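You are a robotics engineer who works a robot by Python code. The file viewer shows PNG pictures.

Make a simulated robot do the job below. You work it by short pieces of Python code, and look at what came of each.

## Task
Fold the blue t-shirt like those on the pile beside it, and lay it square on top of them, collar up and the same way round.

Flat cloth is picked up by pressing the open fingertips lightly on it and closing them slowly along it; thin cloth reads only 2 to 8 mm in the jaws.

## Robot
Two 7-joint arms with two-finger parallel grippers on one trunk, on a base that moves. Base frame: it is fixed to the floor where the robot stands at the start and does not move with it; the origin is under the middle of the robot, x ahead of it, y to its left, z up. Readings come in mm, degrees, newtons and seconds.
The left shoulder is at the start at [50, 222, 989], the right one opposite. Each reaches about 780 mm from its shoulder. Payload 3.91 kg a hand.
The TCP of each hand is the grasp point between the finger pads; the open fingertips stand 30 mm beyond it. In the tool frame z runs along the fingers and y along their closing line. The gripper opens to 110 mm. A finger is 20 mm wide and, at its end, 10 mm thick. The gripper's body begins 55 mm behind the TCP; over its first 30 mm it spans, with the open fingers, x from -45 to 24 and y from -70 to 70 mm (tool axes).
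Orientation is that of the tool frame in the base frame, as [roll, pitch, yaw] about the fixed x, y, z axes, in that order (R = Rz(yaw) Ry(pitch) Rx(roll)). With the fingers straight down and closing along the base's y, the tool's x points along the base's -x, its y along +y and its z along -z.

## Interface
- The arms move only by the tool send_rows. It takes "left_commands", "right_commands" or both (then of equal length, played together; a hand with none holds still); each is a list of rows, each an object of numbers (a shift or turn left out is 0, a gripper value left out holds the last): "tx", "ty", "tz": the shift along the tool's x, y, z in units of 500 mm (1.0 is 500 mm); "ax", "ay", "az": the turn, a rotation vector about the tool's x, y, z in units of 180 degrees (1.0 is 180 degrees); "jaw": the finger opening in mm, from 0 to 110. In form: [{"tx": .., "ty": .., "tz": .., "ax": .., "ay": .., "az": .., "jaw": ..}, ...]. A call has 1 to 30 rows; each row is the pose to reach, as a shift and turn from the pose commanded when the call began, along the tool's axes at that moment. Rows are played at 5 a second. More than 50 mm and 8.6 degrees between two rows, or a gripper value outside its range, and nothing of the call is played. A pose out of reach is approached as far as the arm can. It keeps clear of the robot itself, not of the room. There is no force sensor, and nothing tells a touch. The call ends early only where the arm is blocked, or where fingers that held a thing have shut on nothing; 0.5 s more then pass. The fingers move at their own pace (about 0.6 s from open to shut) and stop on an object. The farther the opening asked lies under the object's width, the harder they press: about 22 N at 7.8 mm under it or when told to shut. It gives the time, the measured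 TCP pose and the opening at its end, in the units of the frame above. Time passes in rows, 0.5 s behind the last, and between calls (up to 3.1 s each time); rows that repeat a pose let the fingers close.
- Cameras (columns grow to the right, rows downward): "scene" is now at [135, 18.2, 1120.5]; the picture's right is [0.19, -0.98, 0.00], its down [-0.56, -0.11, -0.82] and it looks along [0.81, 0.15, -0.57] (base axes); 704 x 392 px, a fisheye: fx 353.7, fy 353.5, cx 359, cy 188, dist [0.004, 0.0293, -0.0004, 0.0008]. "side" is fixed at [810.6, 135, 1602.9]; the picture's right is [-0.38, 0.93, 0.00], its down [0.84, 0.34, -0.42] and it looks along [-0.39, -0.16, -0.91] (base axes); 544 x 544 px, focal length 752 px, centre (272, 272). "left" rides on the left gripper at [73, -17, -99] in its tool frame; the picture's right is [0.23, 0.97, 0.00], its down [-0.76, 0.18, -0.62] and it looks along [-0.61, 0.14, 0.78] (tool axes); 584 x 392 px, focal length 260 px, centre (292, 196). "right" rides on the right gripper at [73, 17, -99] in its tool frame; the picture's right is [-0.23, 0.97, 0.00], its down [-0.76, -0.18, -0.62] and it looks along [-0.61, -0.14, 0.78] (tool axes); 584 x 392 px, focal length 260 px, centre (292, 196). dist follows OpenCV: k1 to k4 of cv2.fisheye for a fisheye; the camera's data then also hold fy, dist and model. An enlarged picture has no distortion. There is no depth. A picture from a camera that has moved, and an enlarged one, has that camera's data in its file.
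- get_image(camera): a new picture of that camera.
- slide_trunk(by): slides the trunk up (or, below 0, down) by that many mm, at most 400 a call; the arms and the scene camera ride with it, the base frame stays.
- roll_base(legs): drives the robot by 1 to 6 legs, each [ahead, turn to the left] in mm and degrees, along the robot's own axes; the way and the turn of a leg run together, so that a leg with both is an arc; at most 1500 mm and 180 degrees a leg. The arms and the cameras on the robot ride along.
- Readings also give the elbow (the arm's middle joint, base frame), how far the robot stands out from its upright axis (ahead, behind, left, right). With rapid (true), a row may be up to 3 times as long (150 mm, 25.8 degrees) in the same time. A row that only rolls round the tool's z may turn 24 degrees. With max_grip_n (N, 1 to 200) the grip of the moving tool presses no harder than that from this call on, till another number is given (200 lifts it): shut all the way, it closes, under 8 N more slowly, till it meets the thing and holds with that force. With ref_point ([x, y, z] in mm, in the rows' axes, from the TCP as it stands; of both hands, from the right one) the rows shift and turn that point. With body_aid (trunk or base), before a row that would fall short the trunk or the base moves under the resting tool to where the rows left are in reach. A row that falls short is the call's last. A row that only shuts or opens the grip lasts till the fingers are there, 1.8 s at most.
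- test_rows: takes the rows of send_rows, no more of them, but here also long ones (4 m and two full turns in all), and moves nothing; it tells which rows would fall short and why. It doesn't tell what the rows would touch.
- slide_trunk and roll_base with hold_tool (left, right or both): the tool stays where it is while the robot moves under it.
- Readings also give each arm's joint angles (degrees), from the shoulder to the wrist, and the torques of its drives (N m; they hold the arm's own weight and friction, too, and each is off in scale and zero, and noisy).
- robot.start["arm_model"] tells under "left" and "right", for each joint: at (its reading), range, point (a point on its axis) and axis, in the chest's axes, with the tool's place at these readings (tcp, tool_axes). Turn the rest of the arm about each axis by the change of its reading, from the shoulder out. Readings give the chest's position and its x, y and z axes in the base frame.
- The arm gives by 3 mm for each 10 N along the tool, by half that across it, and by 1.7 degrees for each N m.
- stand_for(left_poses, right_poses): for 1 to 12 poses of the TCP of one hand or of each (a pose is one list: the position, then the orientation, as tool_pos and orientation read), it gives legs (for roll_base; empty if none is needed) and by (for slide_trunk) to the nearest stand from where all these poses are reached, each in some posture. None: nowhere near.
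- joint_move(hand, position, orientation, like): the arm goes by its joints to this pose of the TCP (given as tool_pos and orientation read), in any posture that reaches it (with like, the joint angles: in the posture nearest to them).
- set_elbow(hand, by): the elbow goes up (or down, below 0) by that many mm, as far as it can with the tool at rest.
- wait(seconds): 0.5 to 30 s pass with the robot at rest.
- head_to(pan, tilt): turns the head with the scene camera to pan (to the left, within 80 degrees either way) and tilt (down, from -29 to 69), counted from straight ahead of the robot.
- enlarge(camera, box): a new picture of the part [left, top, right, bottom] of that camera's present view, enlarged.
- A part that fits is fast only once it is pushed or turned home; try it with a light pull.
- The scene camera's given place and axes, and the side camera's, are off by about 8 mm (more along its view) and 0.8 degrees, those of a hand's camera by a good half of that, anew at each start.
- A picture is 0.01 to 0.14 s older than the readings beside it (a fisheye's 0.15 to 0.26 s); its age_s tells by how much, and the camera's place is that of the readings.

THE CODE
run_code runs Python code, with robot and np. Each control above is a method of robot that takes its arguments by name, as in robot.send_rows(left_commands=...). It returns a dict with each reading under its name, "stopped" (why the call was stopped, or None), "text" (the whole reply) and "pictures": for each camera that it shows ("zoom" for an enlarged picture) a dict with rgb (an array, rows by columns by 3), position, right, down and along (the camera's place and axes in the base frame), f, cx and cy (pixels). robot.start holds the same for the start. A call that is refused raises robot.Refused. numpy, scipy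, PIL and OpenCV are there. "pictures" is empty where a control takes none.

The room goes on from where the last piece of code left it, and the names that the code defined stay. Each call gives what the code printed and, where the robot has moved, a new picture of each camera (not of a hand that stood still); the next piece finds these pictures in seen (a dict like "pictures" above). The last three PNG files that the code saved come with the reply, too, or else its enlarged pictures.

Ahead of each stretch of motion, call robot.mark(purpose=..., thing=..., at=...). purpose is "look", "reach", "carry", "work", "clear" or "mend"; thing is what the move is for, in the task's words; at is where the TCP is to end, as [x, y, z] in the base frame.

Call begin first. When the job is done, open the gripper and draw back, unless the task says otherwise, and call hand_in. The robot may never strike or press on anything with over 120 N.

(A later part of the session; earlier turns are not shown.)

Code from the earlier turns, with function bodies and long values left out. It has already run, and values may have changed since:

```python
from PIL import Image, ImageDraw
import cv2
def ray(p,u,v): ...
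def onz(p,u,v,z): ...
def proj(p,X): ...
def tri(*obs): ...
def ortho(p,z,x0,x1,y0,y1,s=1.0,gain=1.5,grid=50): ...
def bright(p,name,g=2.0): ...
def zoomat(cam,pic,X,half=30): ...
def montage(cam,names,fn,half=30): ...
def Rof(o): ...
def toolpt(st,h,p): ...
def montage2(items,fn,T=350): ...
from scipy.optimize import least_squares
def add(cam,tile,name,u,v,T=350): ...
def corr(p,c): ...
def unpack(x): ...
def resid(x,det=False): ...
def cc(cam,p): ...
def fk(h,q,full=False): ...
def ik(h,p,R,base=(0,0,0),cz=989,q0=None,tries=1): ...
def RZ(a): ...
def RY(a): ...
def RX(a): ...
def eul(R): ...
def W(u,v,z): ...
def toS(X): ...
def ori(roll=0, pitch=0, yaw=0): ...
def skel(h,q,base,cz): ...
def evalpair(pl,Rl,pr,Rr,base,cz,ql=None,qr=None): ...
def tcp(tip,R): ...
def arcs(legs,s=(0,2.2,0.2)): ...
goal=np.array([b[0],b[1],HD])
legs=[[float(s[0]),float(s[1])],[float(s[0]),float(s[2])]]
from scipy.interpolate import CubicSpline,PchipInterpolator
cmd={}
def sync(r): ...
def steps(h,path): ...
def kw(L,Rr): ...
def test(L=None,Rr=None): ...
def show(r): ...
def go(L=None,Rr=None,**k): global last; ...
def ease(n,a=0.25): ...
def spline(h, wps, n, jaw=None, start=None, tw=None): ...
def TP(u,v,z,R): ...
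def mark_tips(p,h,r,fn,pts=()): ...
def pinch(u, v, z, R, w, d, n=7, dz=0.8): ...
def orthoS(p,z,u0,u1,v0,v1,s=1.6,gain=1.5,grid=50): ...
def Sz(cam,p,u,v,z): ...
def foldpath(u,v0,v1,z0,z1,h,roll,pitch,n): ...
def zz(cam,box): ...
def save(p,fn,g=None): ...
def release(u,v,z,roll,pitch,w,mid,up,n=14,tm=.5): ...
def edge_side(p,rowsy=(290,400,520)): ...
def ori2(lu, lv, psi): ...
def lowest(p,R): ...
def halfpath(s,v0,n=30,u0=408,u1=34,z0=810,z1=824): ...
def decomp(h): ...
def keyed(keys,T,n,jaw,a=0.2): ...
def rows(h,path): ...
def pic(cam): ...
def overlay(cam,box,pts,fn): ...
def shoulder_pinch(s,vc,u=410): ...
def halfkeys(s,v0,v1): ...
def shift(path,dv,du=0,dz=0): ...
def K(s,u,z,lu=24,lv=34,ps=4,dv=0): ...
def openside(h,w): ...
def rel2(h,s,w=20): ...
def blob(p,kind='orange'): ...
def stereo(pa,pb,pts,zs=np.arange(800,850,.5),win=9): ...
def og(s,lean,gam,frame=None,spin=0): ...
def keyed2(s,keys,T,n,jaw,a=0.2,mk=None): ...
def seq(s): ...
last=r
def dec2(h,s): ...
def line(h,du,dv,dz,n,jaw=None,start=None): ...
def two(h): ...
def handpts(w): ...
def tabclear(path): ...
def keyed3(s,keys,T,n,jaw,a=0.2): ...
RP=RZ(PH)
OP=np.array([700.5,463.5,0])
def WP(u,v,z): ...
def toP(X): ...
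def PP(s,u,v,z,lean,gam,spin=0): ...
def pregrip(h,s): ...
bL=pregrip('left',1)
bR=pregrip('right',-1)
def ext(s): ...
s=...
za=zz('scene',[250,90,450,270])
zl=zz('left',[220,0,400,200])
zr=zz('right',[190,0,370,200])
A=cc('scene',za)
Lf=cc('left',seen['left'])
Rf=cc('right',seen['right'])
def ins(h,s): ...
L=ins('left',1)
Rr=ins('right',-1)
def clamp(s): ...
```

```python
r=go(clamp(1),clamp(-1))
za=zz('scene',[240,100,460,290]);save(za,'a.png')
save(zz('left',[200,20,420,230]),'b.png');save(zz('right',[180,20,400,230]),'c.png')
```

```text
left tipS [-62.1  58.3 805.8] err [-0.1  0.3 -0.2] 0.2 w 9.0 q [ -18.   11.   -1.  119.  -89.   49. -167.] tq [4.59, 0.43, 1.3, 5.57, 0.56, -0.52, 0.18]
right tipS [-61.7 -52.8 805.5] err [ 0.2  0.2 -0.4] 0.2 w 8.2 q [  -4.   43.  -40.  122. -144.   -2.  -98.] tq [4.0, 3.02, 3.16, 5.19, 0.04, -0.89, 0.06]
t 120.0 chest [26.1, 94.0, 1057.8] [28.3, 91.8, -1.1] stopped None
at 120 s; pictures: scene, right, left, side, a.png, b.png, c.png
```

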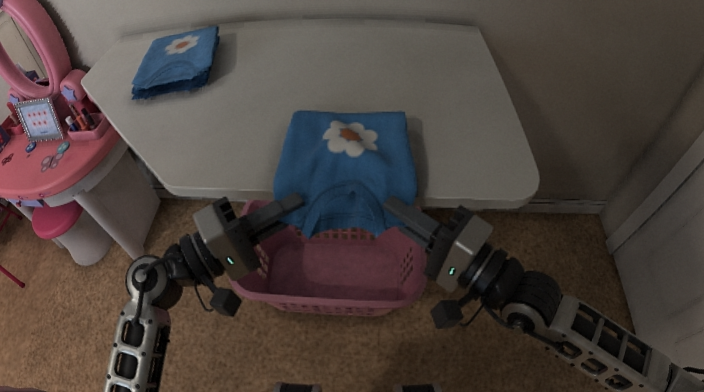

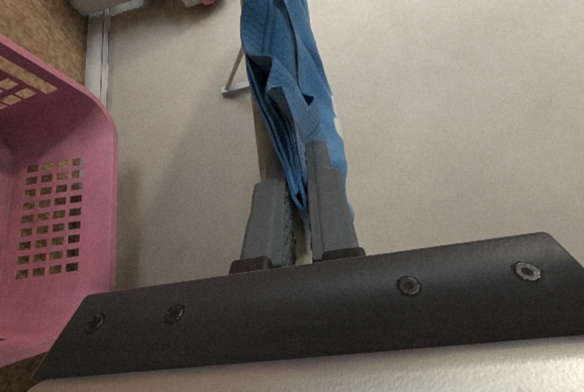

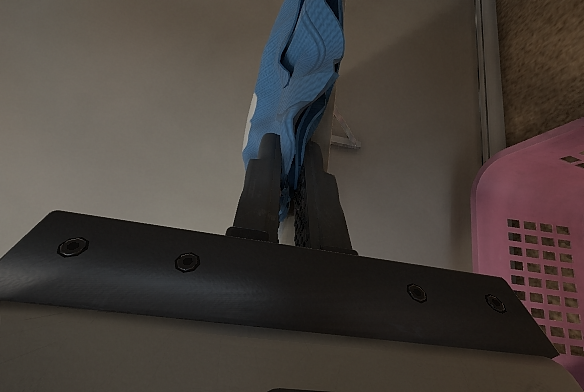

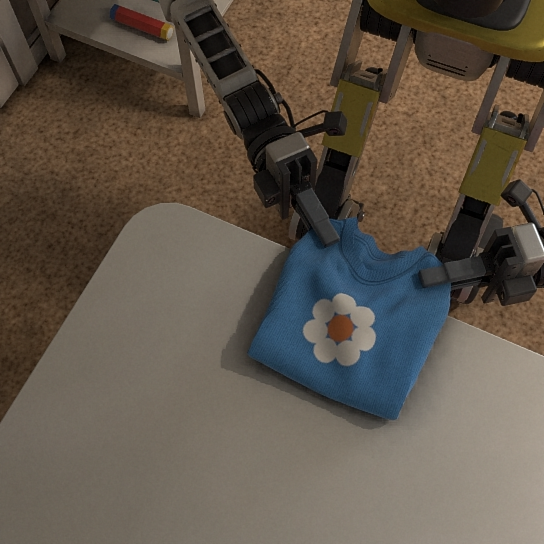

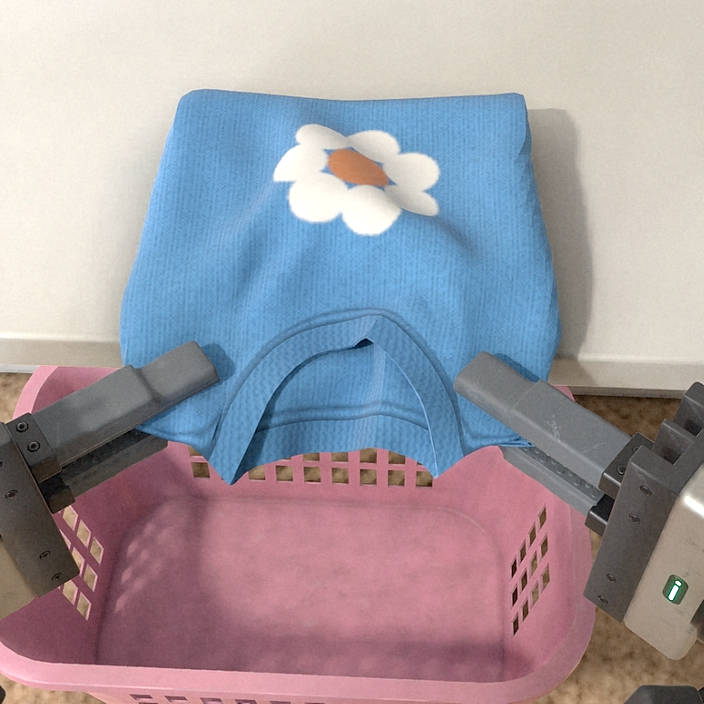

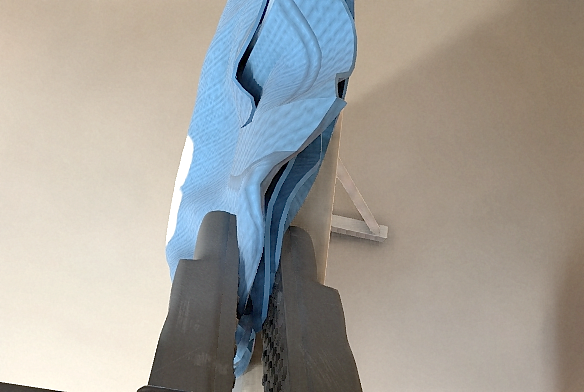

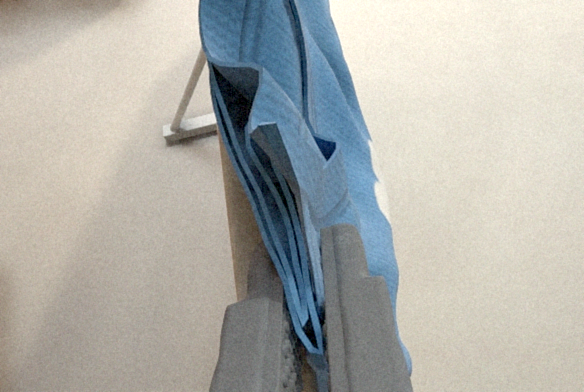

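```python
def liftp(s):
    v=58 if s>0 else -53
    return keyed3(s,[[-62,v,806,90,38,0],[-52,v+s*1,865,87,38,-8],[-8,v+s*2,945,82,38,-20],[40,v+s*2,1030,80,38,-26]],[0,.25,.62,1],14,0)
L=liftp(1);Rr=liftp(-1);test(L,Rr);print(tabclear(L))
robot.mark(purpose='carry',thing='folded blue t-shirt',at=[float(x) for x in PP(1,26,58,850,76,38,-15)[0]])
if 'every row' in robot.test_rows(**kw(L,Rr))['text']:
    r=go(L,Rr)
```

```text
steps [(np.float64(23.3), np.float64(4.0)), (np.float64(23.3), np.float64(4.0))] 14
every row is in reach
[12, 16, 32, 51, 57, 66, 81, 99, 118, 139, 160, 180, 193, 198]
left tipS [  39.9   59.5 1029.9] err [-0.2 -0.5 -0.2] 0.2 w 8.9 q [  46.   19.   -9.  114. -110.   90.  -80.] tq [12.75, 0.54, 2.81, 2.37, -0.01, -1.22, 0.18]
right tipS [  39.5  -55.2 1030.4] err [-0.6 -0.2  0.2] 0.3 w 8.2 q [  50.   30.  -24.  119. -112.   76.  -66.] tq [10.69, 1.78, 4.61, 1.83, -0.09, -0.97, 0.03]
t 123.3 chest [26.1, 93.9, 1057.0] [28.3, 91.8, -1.1] stopped None
at 123 s; pictures: scene, right, left, side
```

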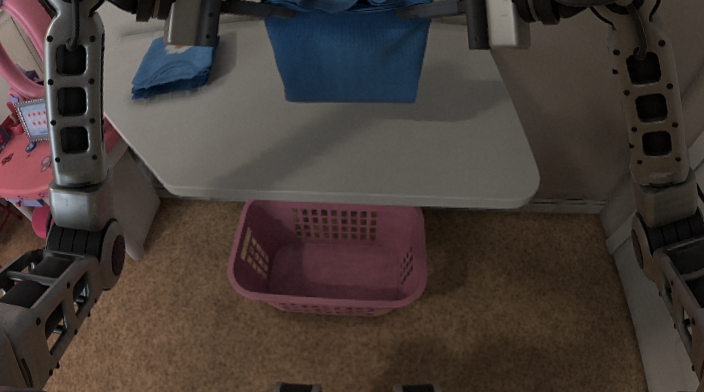

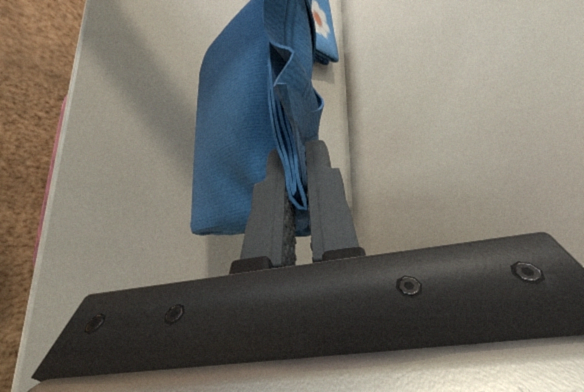

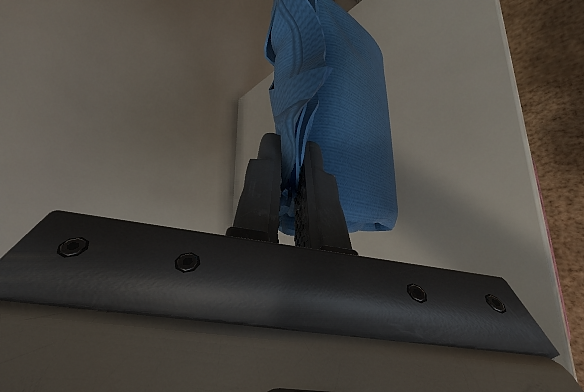

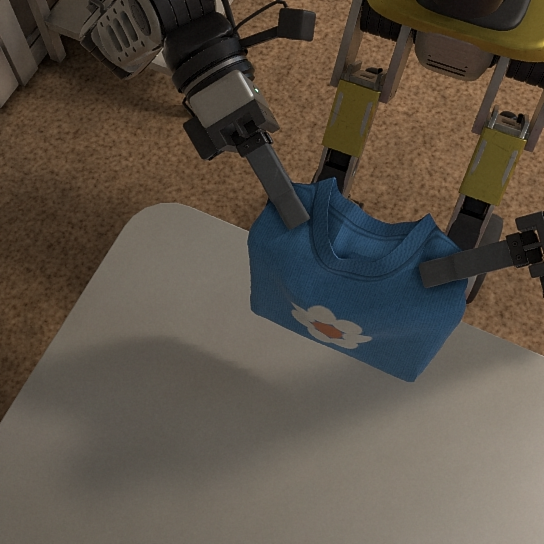

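```python
print(last['left_elbow'],last['right_elbow'],last['stands out'])
A,D,Lf,Rf=[cc(k,seen[k]) for k in('scene','side','left','right')]
for nm,o in dict(botL=((A,286,101),(D,415,381),(Lf,394,228)),botR=((A,415,102),(D,251,311),(Rf,193,233))).items():
    X,res=tri(*o);print(nm,toS(X).round(1),res)
from matplotlib.path import Path as MPath
TB=np.array([[420,-140],[432,-175],[470,-192],[960,-215],[1016,791],[800,787],[454,377]],float)
def dpoly(p,poly):
    if MPath(poly).contains_point(p):return 0.
    d=[]
    for a,b in zip(poly,np.roll(poly,-1,0)):
        t=np.clip((p-a)@(b-a)/((b-a)@(b-a)),0,1);d.append(np.linalg.norm(p-a-t*(b-a)))
    return min(d)
def armtab(h,q,base,cz):
    X=skel(h,q,base,cz);return int(min(np.hypot(dpoly(x[:2],TB),max(x[2]-800,780-x[2],0)) for x in X))
st0=(26.1,93.9,-1.1);goal=np.array([148,364,10.3])
def route(p):return [[40,p[0]],[p[1],0],[p[2],goal[2]-st0[2]-p[0]]]
s=least_squares(lambda p:np.r_[(arcs(route(p),st0)-goal)[:2],(p[2]-60)*.05],[80,200,60]).x;legs=[[float(a),float(b)] for a,b in route(s)];print(legs)
for i in range(3):
    for f in(.33,.66,1):
        b=arcs(legs[:i]+[[legs[i][0]*f,legs[i][1]*f]],st0);print(b.round(),[armtab(h,last[h+'_joint angles'],b,1057) for h in('left','right')])
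```

```text
[297.0, 406.0, 875.0] [286.0, -271.0, 903.0] [510.0, 290.0, 380.0, 430.0]
botL [ 68.3  92.  867.4] [3.8 3.2 5.8]
botR [ 70.7 -88.6 867.5] [4.4 4.4 7.6]
Traceback (most recent call last):
  File "code68", line 5, in <module>
    from matplotlib.path import Path as MPath
ModuleNotFoundError: No module named 'matplotlib'
at 123 s; pictures: none, as the robot has not moved
```

```python
TB=np.array([[420,-140],[432,-175],[470,-192],[960,-215],[1016,791],[800,787],[454,377]],float)
def dpoly(p,poly):return max(0.,-cv2.pointPolygonTest(poly.astype(np.float32),(float(p[0]),float(p[1])),True))
def armtab(h,q,base,cz):
    X=skel(h,q,base,cz);return int(min(np.hypot(dpoly(x[:2],TB),max(x[2]-800,780-x[2],0)) for x in X))
st0=(26.1,93.9,-1.1);goal=np.array([148,364,10.3])
def route(p):return [[40,p[0]],[p[1],0],[p[2],goal[2]-st0[2]-p[0]]]
s=least_squares(lambda p:np.r_[(arcs(route(p),st0)-goal)[:2],(p[2]-60)*.05],[80,200,60]).x;legs=[[float(a),float(b)] for a,b in route(s)];print(legs)
for i in range(3):
    for f in(.33,.66,1):
        b=arcs(legs[:i]+[[legs[i][0]*f,legs[i][1]*f]],st0);print(b.round(),[armtab(h,last[h+'_joint angles'],b,1057) for h in('left','right')])
for h,s_ in(('left',1),('right',-1)):
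    q=np.array(last[h+'_joint angles'])
    for pose in(PP(s_,50,57*s_,1030,80,38,-26),PP(s_,160,57*s_,1000,80,38,-30),PP(s_,90,57*s_,940,78,38,-28),PP(s_,28,57*s_,850,76,38,-15)):
        q,er=ik(h,*pose,goal,1057,q);X=skel(h,q,goal,1057);print(h,q.round(),round(er),X[11].round(),X[23].round(),armtab(h,q,goal,1057))
```

```text
[[40.0, 77.30940287004613], [214.83483223599768, 0.0], [60.0, -65.90940287004612]]
[39. 97. 24.] [243, 103]
[ 49. 104.  50.] [332, 103]
[ 55. 116.  76.] [501, 103]
[ 72. 185.  76.] [524, 103]
[ 89. 254.  76.] [552, 103]
[107. 325.  76.] [581, 106]
[115. 343.  54.] [441, 103]
[129. 357.  33.] [304, 103]
[148. 364.  10.] [242, 103]
left [  59.   13.  -14.   84. -115.   81.  -94.] 0 [401. 697. 922.] [ 607.  678. 1123.] 234
left [  80.    4.  -14.   29. -113.   72. -121.] 0 [ 446.  660. 1025.] [ 722.  699. 1100.] 209
left [  56.   10.  -14.   69. -116.   76. -107.] 0 [399. 682. 908.] [ 655.  685. 1043.] 150
left [  32.   13.  -13.   90. -117.   64. -118.] 0 [312. 683. 819.] [576. 670. 935.] 48
right [  62.   21.  -25.   84. -106.   73.  -91.] 0 [506. 103. 939.] [ 689.  230. 1123.] 139
right [  81.    7.  -24.   29. -103.   69. -120.] 0 [ 533.  181. 1029.] [ 804.  251. 1100.] 209
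right [  58.   16.  -25.   69. -106.   69. -105.] 0 [500. 125. 920.] [ 736.  240. 1043.] 120
right [  35.   22.  -24.   90. -110.   56. -114.] 0 [426.  84. 837.] [657. 227. 935.] 38
at 123 s; pictures: none, as the robot has not moved
```

```python
robot.mark(purpose='carry',thing='folded blue t-shirt',at=[float(x) for x in PP(1,26,58,850,76,38,-15)[0]])
r=robot.set_elbow(hand='right',by=110);print(r['right_elbow'],r['stopped'],r['right_width'],r['left_width'])
r=robot.roll_base(legs=legs);last=r;sync(r);print(r['text'])
def showP(r):
    for h in('left','right'):
        p=np.array(r[h+'_tool_pos']);R=Rof(r[h+'_orientation']);print(h,'tipP',toP(p+30*R[:,2]).round(1),'w',r[h+'_width'],'elbow',r[h+'_elbow'])
showP(r)
```

```text
[266.0, -351.0, 1009.0] None 8.2 8.9
t: 133.0
left_tool_pos: [590.5, 561.9, 1042.5]
left_orientation: [-116.5, -20.1, -129.8]
left_width: 8.8
left_joint angles: [45.7, 19.0, -8.8, 113.9, -110.2, 89.4, -80.1]
left_joint torques: [12.82, 1.07, 3.47, 2.16, 0.05, -1.17, 0.1]
left_elbow: [336.0, 736.0, 875.0]
right_tool_pos: [617.1, 402.4, 1043.0]
right_orientation: [116.8, -20.2, 148.2]
right_width: 8.2
right_joint angles: [73.0, 50.5, -55.9, 118.4, -99.8, 48.9, -57.5]
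right_joint torques: [10.66, 0.66, 6.11, 0.13, -0.22, -0.93, 0.11]
right_elbow: [471.0, -10.0, 1008.9]
trunk travel left (down, up): [-300.0, 183.0]
robot x, y, heading: [137.3, 371.6, 11.6]
stands out: [510.0, 290.0, 380.0, 510.0]
chest position: [140.1, 372.5, 1057.7]
chest axes: [[0.9791, 0.2031, -0.0001], [-0.2031, 0.9791, 0.0], [0.0001, 0.0, 1.0]]
head pan, tilt: [-0.1, 52.0]
left tipP [ -76.9   92.9 1029.9] w 8.8 elbow [336.0, 736.0, 875.0]
right tipP [ -78.5  -22.2 1030.3] w 8.2 elbow [471.0, -10.0, 1008.9]
at 133 s; pictures: scene, right, left, side
```

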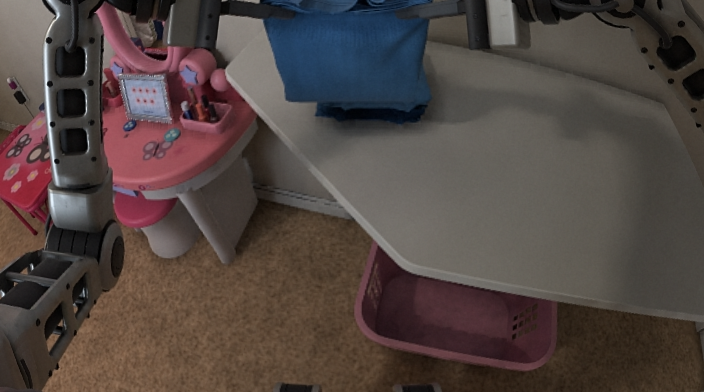

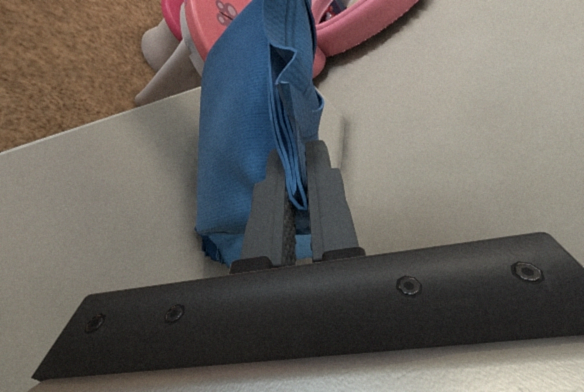

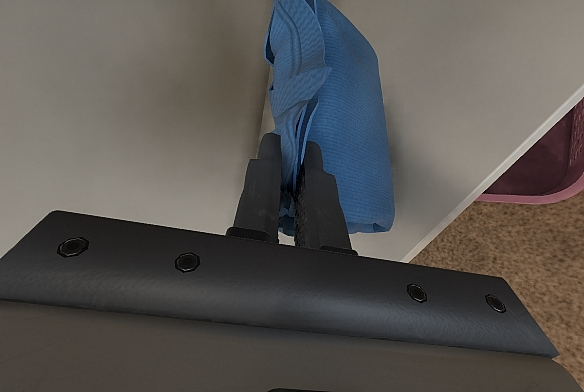

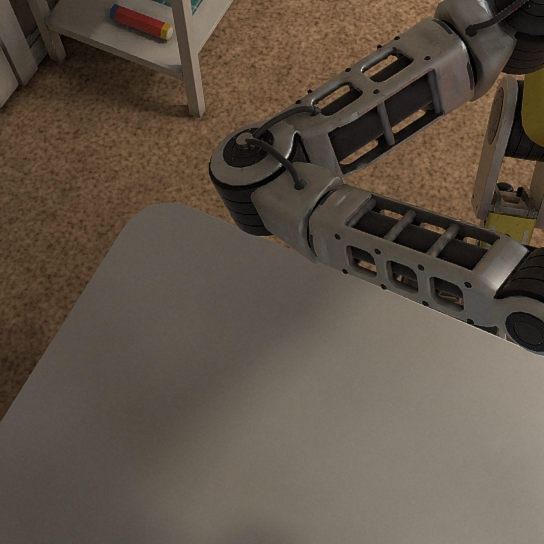

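```python
za=zz('scene',[290,70,460,150]);A=cc('scene',za);a=za['rgb'].astype(float);im=Image.fromarray((np.clip(a/np.percentile(a,99.5),0,1)**.75*255).astype(np.uint8));d=ImageDraw.Draw(im)
for X in([681.9,557.1,803.4],[684.1,416.1,807.3],[692.7,406.5,828.6],[674.3,503.2,829]):
    u,v=proj(A,X)[0];d.ellipse([u-3,v-3,u+3,v+3],fill=(255,0,0))
im.save('a.png')
def keyedP(s,keys,T,n,jaw,a=0.2):
    f=PchipInterpolator(T,np.array(keys,float));return [PP(s,*f(t))+(jaw,) for t in np.clip(ease(n,a),0,1)]
VC=0.0
def outp(h,s):
    k=toP(cmd[h][0]+30*cmd[h][1][:,2]);v=VC+s*57.5
    return keyedP(s,[[k[0],k[1],k[2],80,38+s*1.3,-26],[70,v+8,1026,80,38,-18],[168,v,1012,80,38,-9]],[0,.58,1],14,0,.3)
def lay(s):
    v=VC+s*57.5
    return keyedP(s,[[168,v,1012,80,38,-9],[160,v,990,80,38,-12],[120,v,966,80,38,-22],[80,v,930,79,38,-26],[50,v,892,78,38,-23],[33,v,862,77,38,-17],[28,v,851,76,38,-14]],[0,.11,.32,.56,.78,.94,1],16,0)
L=outp('left',1);Rr=outp('right',-1)
test(L+lay(1),Rr+lay(-1))
def pileclear(path):
    out=[]
    for p,R,j in path:
        X=(p+handpts(j or 9)@R.T-OP)@RP
        dd=np.hypot(np.hypot(np.maximum(np.maximum(-20-X[:,0],X[:,0]-200),0),np.maximum(np.abs(X[:,1])-90,0)),np.maximum(X[:,2]-835,0))
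        out.append((int(dd.min()),int(X[:,2].min())))
    return out
print(pileclear(lay(1))[-5:])
```

```text
steps [(np.float64(24.6), np.float64(4.0)), (np.float64(24.7), np.float64(4.0))] 30
every row is in reach
[(38, 857), (24, 841), (12, 827), (5, 818), (1, 815)]
at 133 s; pictures: scene, side, a.png
```

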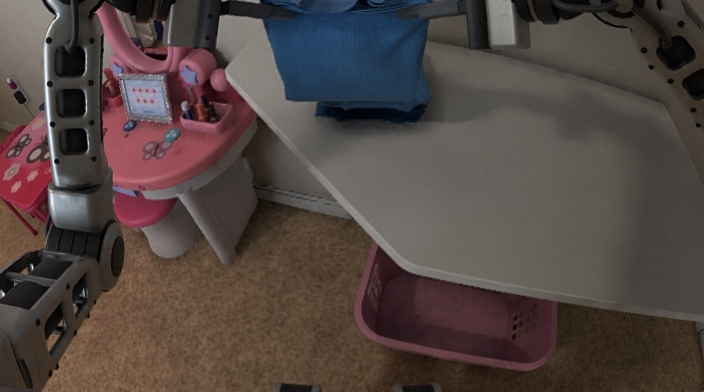

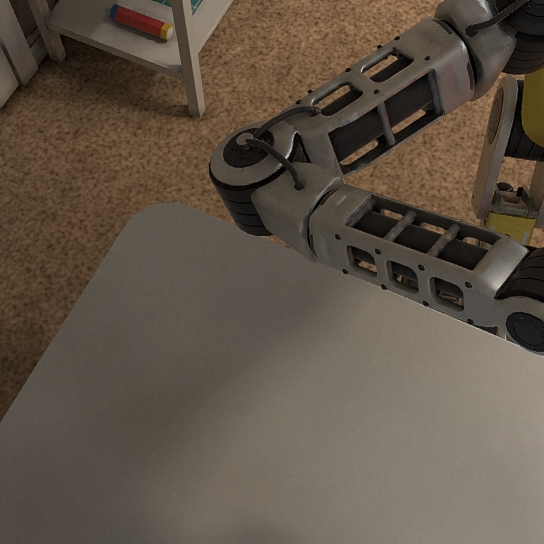

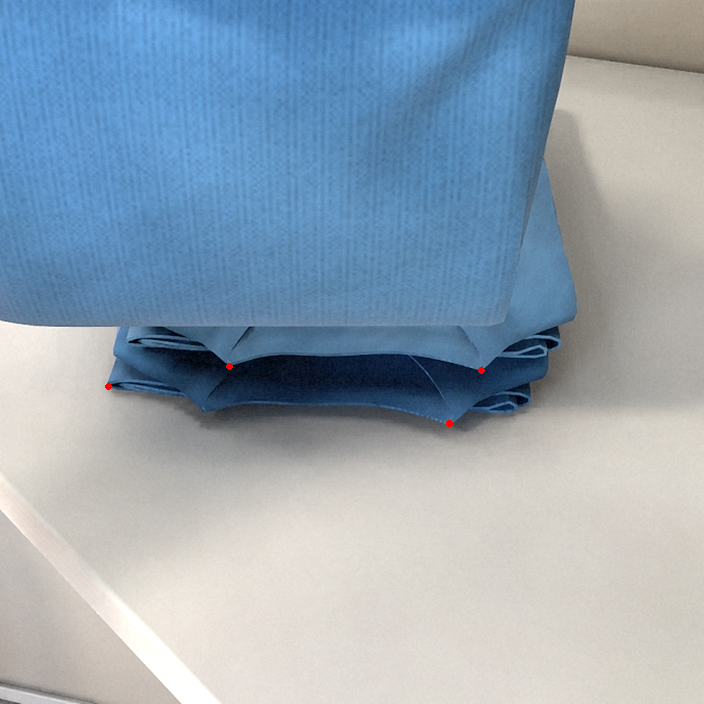

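```python
def outp(h,s):
    k=toP(cmd[h][0]+30*cmd[h][1][:,2]);v=VC+s*57.5
    return keyedP(s,[[k[0],k[1],k[2],80,38-s*0.9,-26],[70,v+8,1026,80,38,-18],[168,v,1012,80,38,-9]],[0,.58,1],14,0,.3)
L=outp('left',1);Rr=outp('right',-1)
r=go(L,Rr);showP(r)
za=zz('scene',[280,0,470,150]);save(za,'a.png')
```

```text
left tipS [ 352.2  470.6 1011.1] err [ 0.3 -0.6 -0.8] 0.4 w 8.7 q [  73.    3.  -14.   38. -108.   59. -137.] tq [18.76, -0.38, 1.81, 5.61, 0.52, -0.91, 0.2]
right tipS [ 379.1  359.7 1011.2] err [-0.1  0.4 -0.8] 0.4 w 8.2 q [  76.   20.  -47.   46.  -77.   48. -133.] tq [17.57, 0.19, 4.84, 3.3, 0.73, -0.56, -0.01]
t 136.5 chest [140.2, 372.5, 1057.8] [137.3, 371.6, 11.6] stopped None
left tipP [ 168.1   56.9 1011.1] w 8.7 elbow [426.0, 667.0, 989.0]
right tipP [ 168.1  -57.2 1011.2] w 8.2 elbow [525.0, 134.0, 1002.0]
at 137 s; pictures: scene, right, left, side, a.png
```

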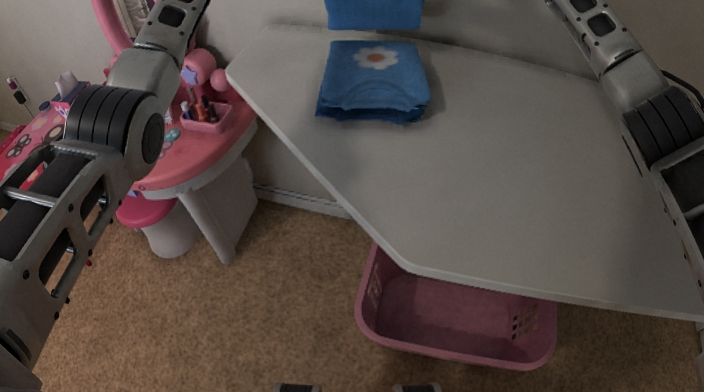

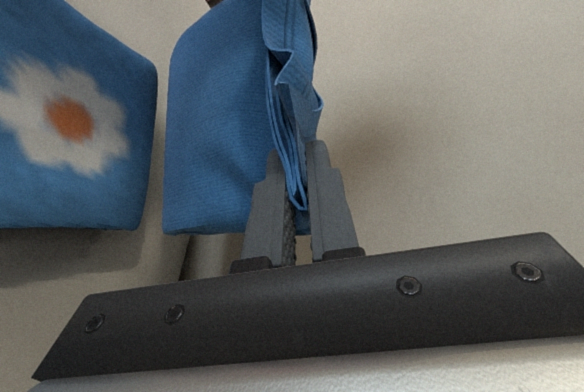

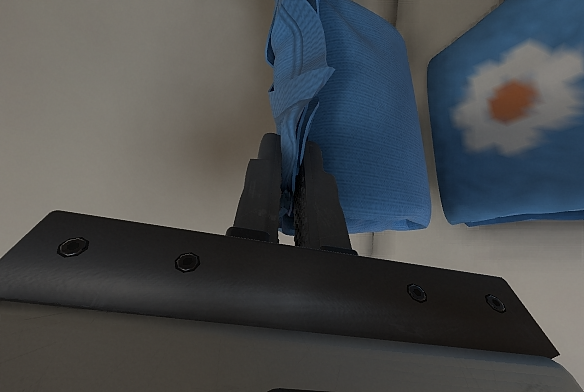

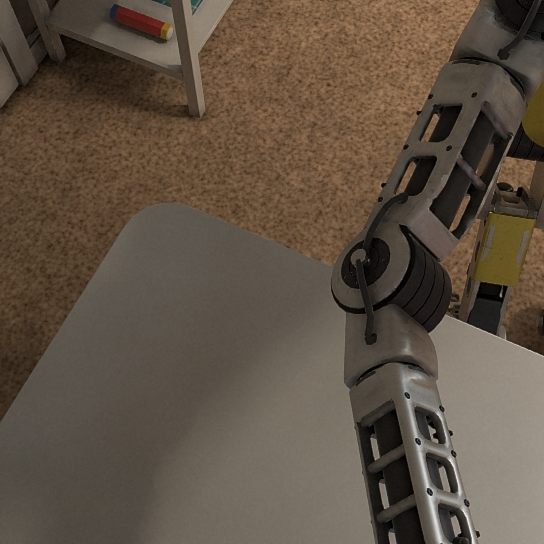

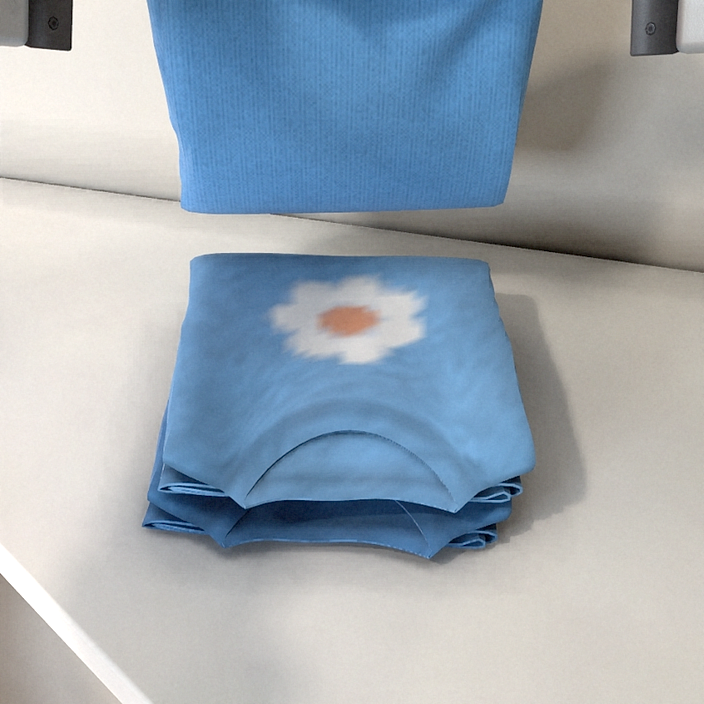

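```python
A,Lf,Rf=cc('scene',za),cc('left',seen['left']),cc('right',seen['right'])
for nm,o in dict(botL=((A,183,209),(Lf,428,226)),botR=((A,503,203),(Rf,164,232)),pileL=((A,191,260),(Lf,449,223)),pileR=((A,488,263),(Rf,137,228))).items():
    X,res=tri(*o);print(nm,toP(X).round(1),res)
test(lay(1),lay(-1))
```

```text
botL [199.4  87.5 862. ] [0.9 0.9]
botR [199.9 -89.5 867.4] [0.6 0.6]
pileL [198.6  84.1 832.9] [1.7 1.7]
pileR [197.1 -85.1 834.3] [0.9 0.9]
steps [(np.float64(17.1), np.float64(4.0)), (np.float64(17.1), np.float64(4.0))] 16
every row is in reach
at 137 s; pictures: scene, side
```

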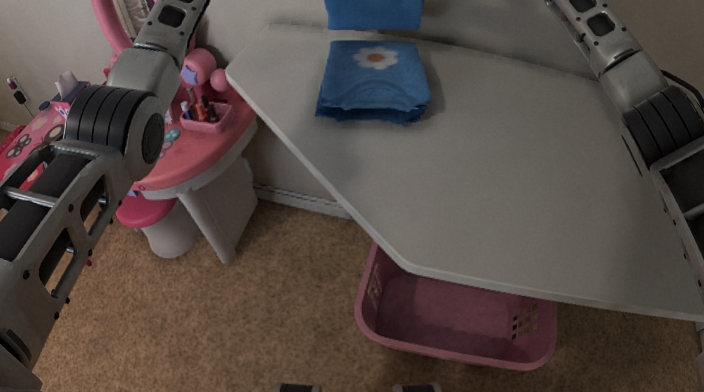

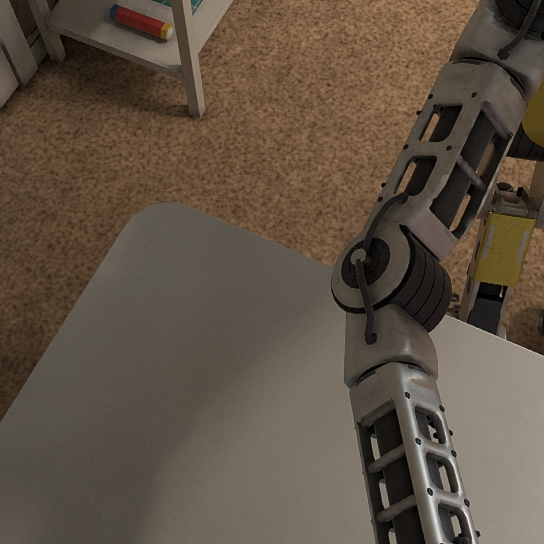

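```python
def lay(s):
    v=VC+s*57.5
    return keyedP(s,[[168,v,1012,80,38,-9],[167,v,976,80,38,-10],[135,v,957,80,38,-18],[90,v,926,79,38,-24],[55,v,891,78,38,-22],[35,v,863,77,38,-17],[29,v,852,76,38,-14]],[0,.17,.35,.58,.8,.94,1],19,0)
LL,LR=lay(1),lay(-1)
r=go(LL[:12],LR[:12]);showP(r)
za=zz('scene',[280,0,470,150]);save(za,'a.png')
```

```text
left tipS [263.3 449.8 914.2] err [ 0.1  0.1 -0. ] 0.2 w 8.8 q [  51.    9.  -18.   71. -114.   69. -112.] tq [16.46, -0.36, 2.87, 4.7, 0.49, -0.88, 0.18]
right tipS [289.9 337.7 914.1] err [-0.6 -0.2 -0.2] 0.2 w 8.1 q [  63.   35.  -54.   76.  -82.   45. -107.] tq [13.88, 1.27, 6.12, 2.52, 0.45, -0.71, 0.03]
t 139.9 chest [140.2, 372.5, 1058.6] [137.3, 371.6, 11.6] stopped None
left tipP [ 76.8  57.6 914.2] w 8.8 elbow [371.0, 691.0, 887.0]
right tipP [ 76.3 -57.6 914.1] w 8.1 elbow [492.0, 57.0, 954.1]
at 140 s; pictures: scene, right, left, side, a.png
```

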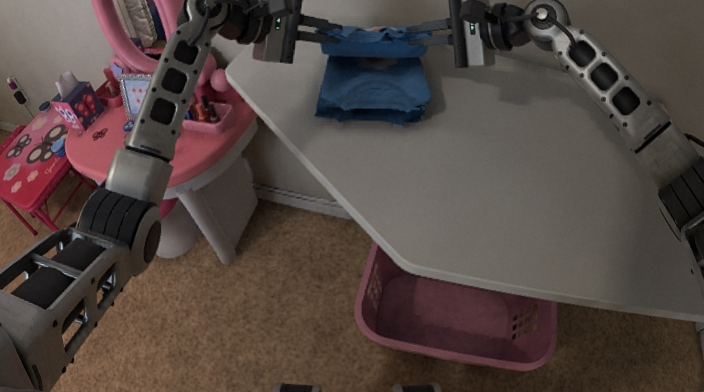

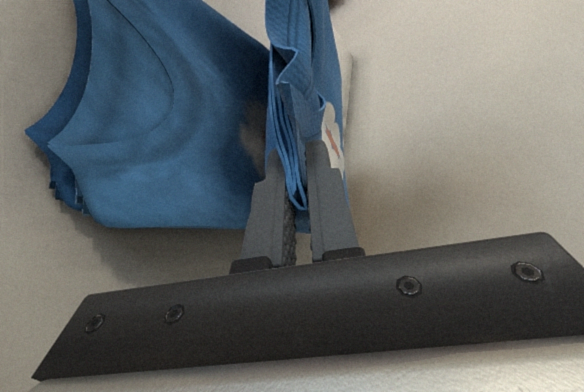

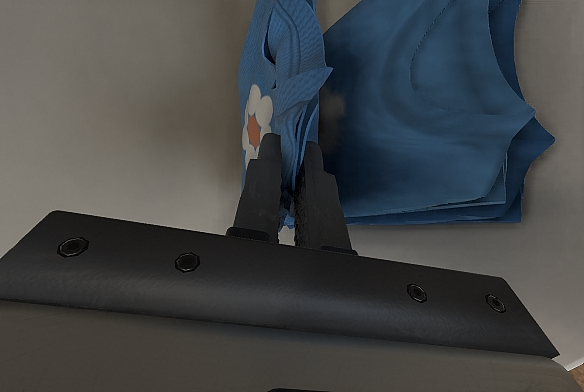

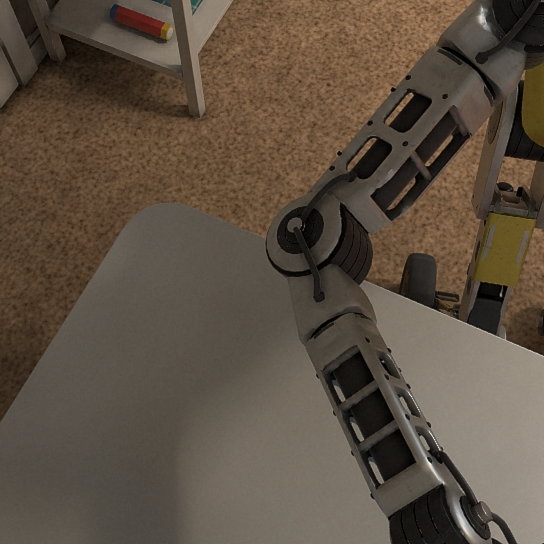

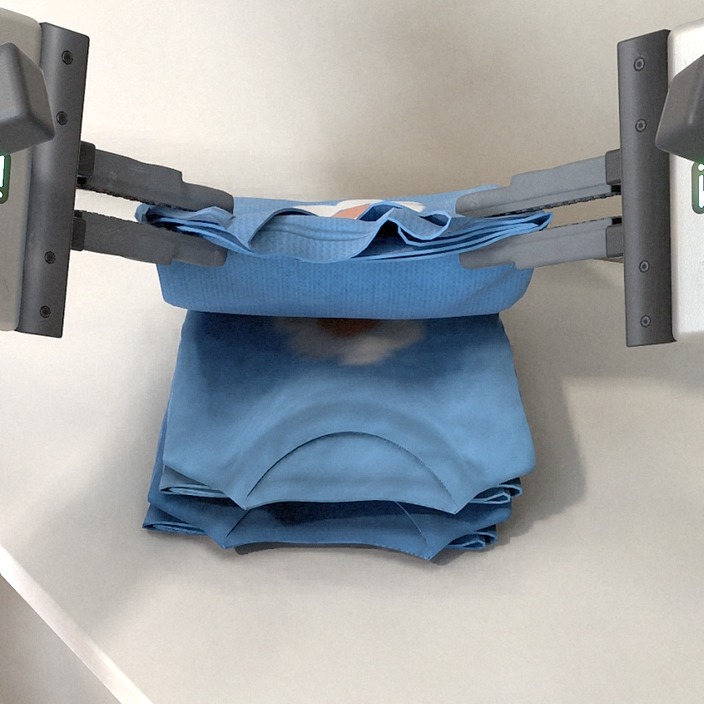

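```python
r=go(LL[12:],LR[12:]);showP(r)
za=zz('scene',[290,10,460,150]);save(za,'a.png')
def orthoP(p,z,u0,u1,v0,v1,s=2.5,gain=1.5,grid=20):
    q=dict(p);q['position']=toP(p['position'])
    for k in('right','down','along'):q[k]=RP.T@p[k]
    return ortho(q,z,u0,u1,v0,v1,s,gain,grid)
orthoP(cc('scene',za),852,-80,260,-150,150).save('b.png')
```

```text
left tipS [217.  438.1 853.6] err [ 0.  -0.4  1.5] 0.3 w 8.7 q [  34.   12.  -18.   87. -117.   61. -118.] tq [11.8, 0.36, 2.11, 3.83, 0.1, -0.44, 0.2]
right tipS [243.5 326.5 852.8] err [-0.4 -0.1  0.8] 0.2 w 8.0 q [  50.   42.  -55.   90.  -88.   32. -111.] tq [10.58, 2.63, 5.04, 2.55, 0.15, -0.42, 0.12]
t 141.8 chest [139.7, 372.5, 1058.0] [137.3, 371.6, 11.6] stopped None
left tipP [ 29.1  57.1 853.6] w 8.7 elbow [309.0, 693.0, 827.0]
right tipP [ 28.6 -57.6 852.8] w 8.0 elbow [455.0, 20.0, 919.0]
at 142 s; pictures: scene, right, left, side, a.png, b.png
```

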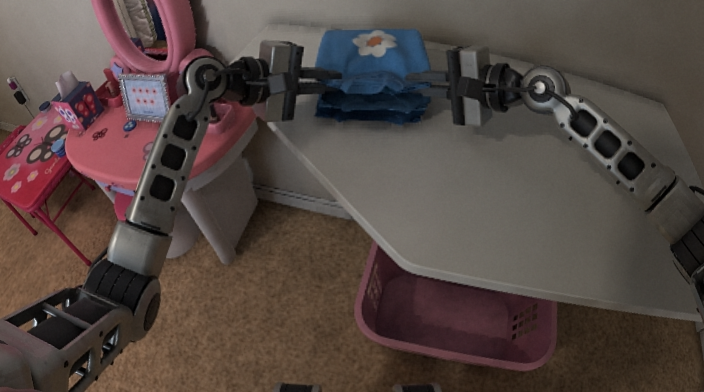

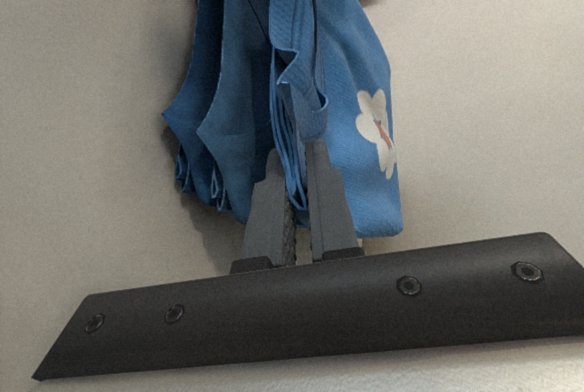

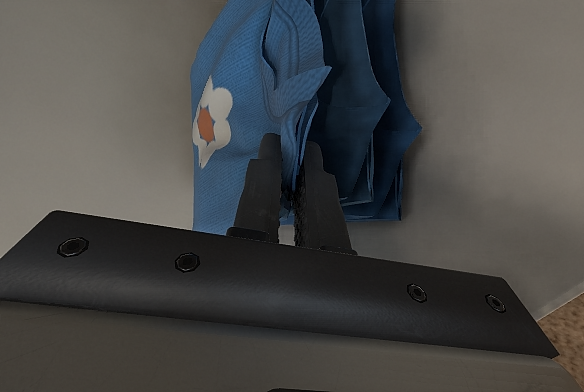

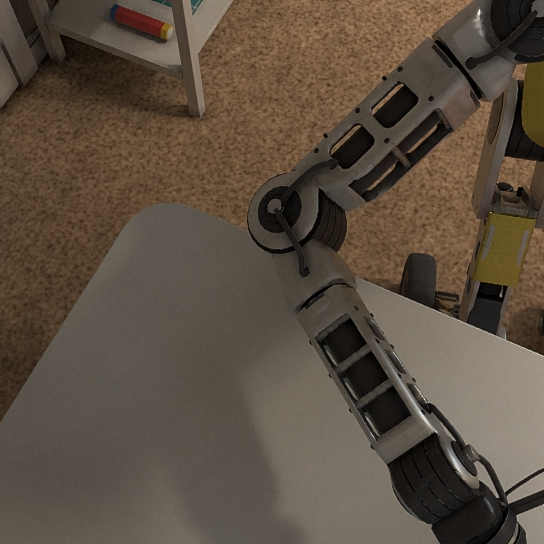

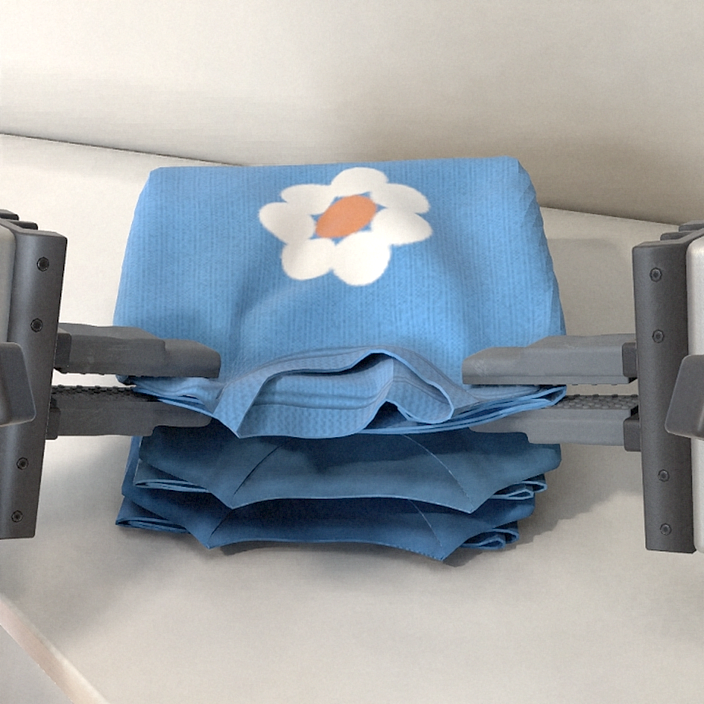

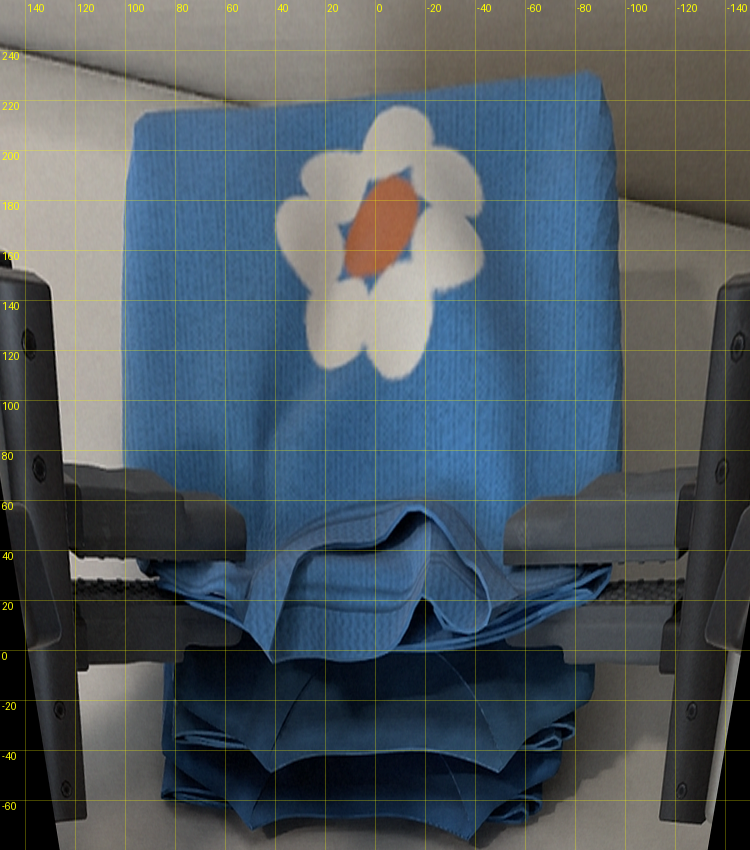

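```python
zl=zz('left',[170,60,420,240]);save(zl,'a.png');zr=zz('right',[160,60,420,250]);save(zr,'b.png')
A,Lf,Rf=cc('scene',za),cc('left',seen['left']),cc('right',seen['right'])
for nm,o in dict(farL=((A,152,170),(Lf,194,230)),farR=((A,515,157),(Rf,401,231)),flower=((A,345,216),(Lf,206,124),(Rf,384,133)),colL=((A,238,438),(Lf,333,68))).items():
    X,res=tri(*o);print(nm,toP(X).round(1),res)
```

```text
farL [169.1  88.9 872.3] [1.4 1.4]
farR [189.4 -83.9 872.3] [0.6 0.6]
flower [133.7  -2.4 871.7] [1.2 0.4 0.9]
colL [-19.7  40.3 863.6] [0.8 0.8]
at 145 s; pictures: a.png, b.png
```

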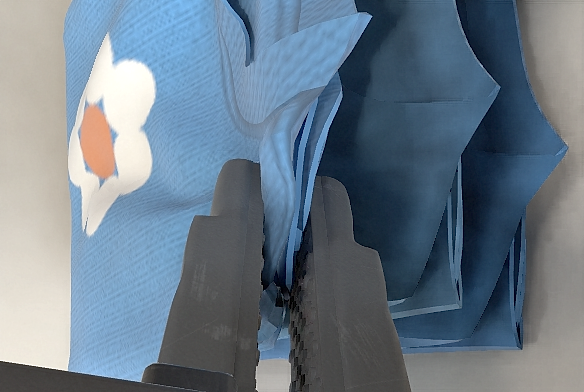

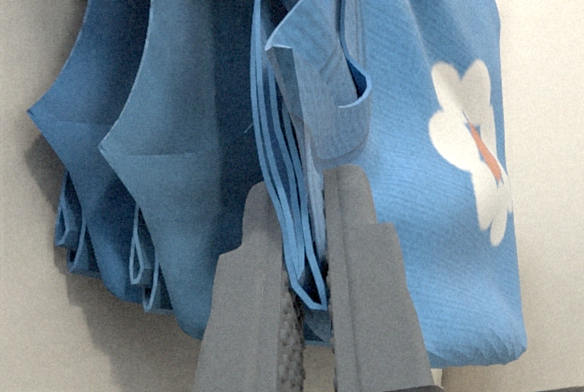

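```python
def letgo(h,s,w=30):
    p,R=cmd[h];y=R[:,1] if R[2,1]>0 else -R[:,1]
    p1=p+y*(w-9)/2+[0,0,2.0];k=toP(p1+30*R[:,2])
    a=[(p+(p1-p)*.5,R,19),(p1,R,w),(p1,R,w)]
    b=keyedP(s,[[k[0],k[1],k[2],76,38,-14],[k[0],k[1]+s*32,k[2]+1,76,38,-14],[k[0]-2,k[1]+s*62,k[2]+4,76,38,-14],[-15,s*142,915,72,38,-14],[-60,s*150,965,68,38,-14]],[0,.26,.48,.76,1],19,w)
    return a+b
L=letgo('left',1);Rr=letgo('right',-1);test(L,Rr);print(pileclear(L)[:14])
robot.mark(purpose='clear',thing='folded blue t-shirt',at=[float(x) for x in L[-1][0]])
if 'every row' in robot.test_rows(**kw(L,Rr))['text']:
    r=go(L,Rr);showP(r)
    za=zz('scene',[290,10,460,150]);save(za,'a.png')
    orthoP(cc('scene',za),852,-80,260,-150,150).save('b.png')
```

```text
steps [(np.float64(19.9), np.float64(1.2)), (np.float64(19.9), np.float64(1.2))] 22
every row is in reach
[(4, 822), (4, 827), (4, 827), (4, 827), (4, 827), (5, 827), (5, 828), (6, 828), (9, 828), (12, 829), (19, 830), (27, 831), (35, 835), (46, 846)]
left tipS [108.2 507.5 965.5] err [-0.5  0.1  0.5] 0.3 w 29.7 q [  38.   29.   -8.  110. -106.   85.  -98.] tq [11.96, 2.58, 3.84, 2.66, 0.31, -1.06, 0.14]
right tipS [178.7 215.8 965.4] err [-0.5 -0.   0.4] 0.2 w 30.1 q [ 56.  66. -46. 111. -78.  50. -99.] tq [9.52, 3.25, 6.17, 0.55, 0.38, -0.68, 0.05]
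t 153.1 chest [140.1, 372.6, 1058.0] [137.3, 371.6, 11.6] stopped None
left tipP [-60.4 150.1 965.5] w 29.7 elbow [291.0, 774.0, 865.0]
right tipP [ -60.5 -150.   965.4] w 30.1 elbow [404.0, -72.0, 996.0]
at 153 s; pictures: scene, right, left, side, a.png, b.png
```

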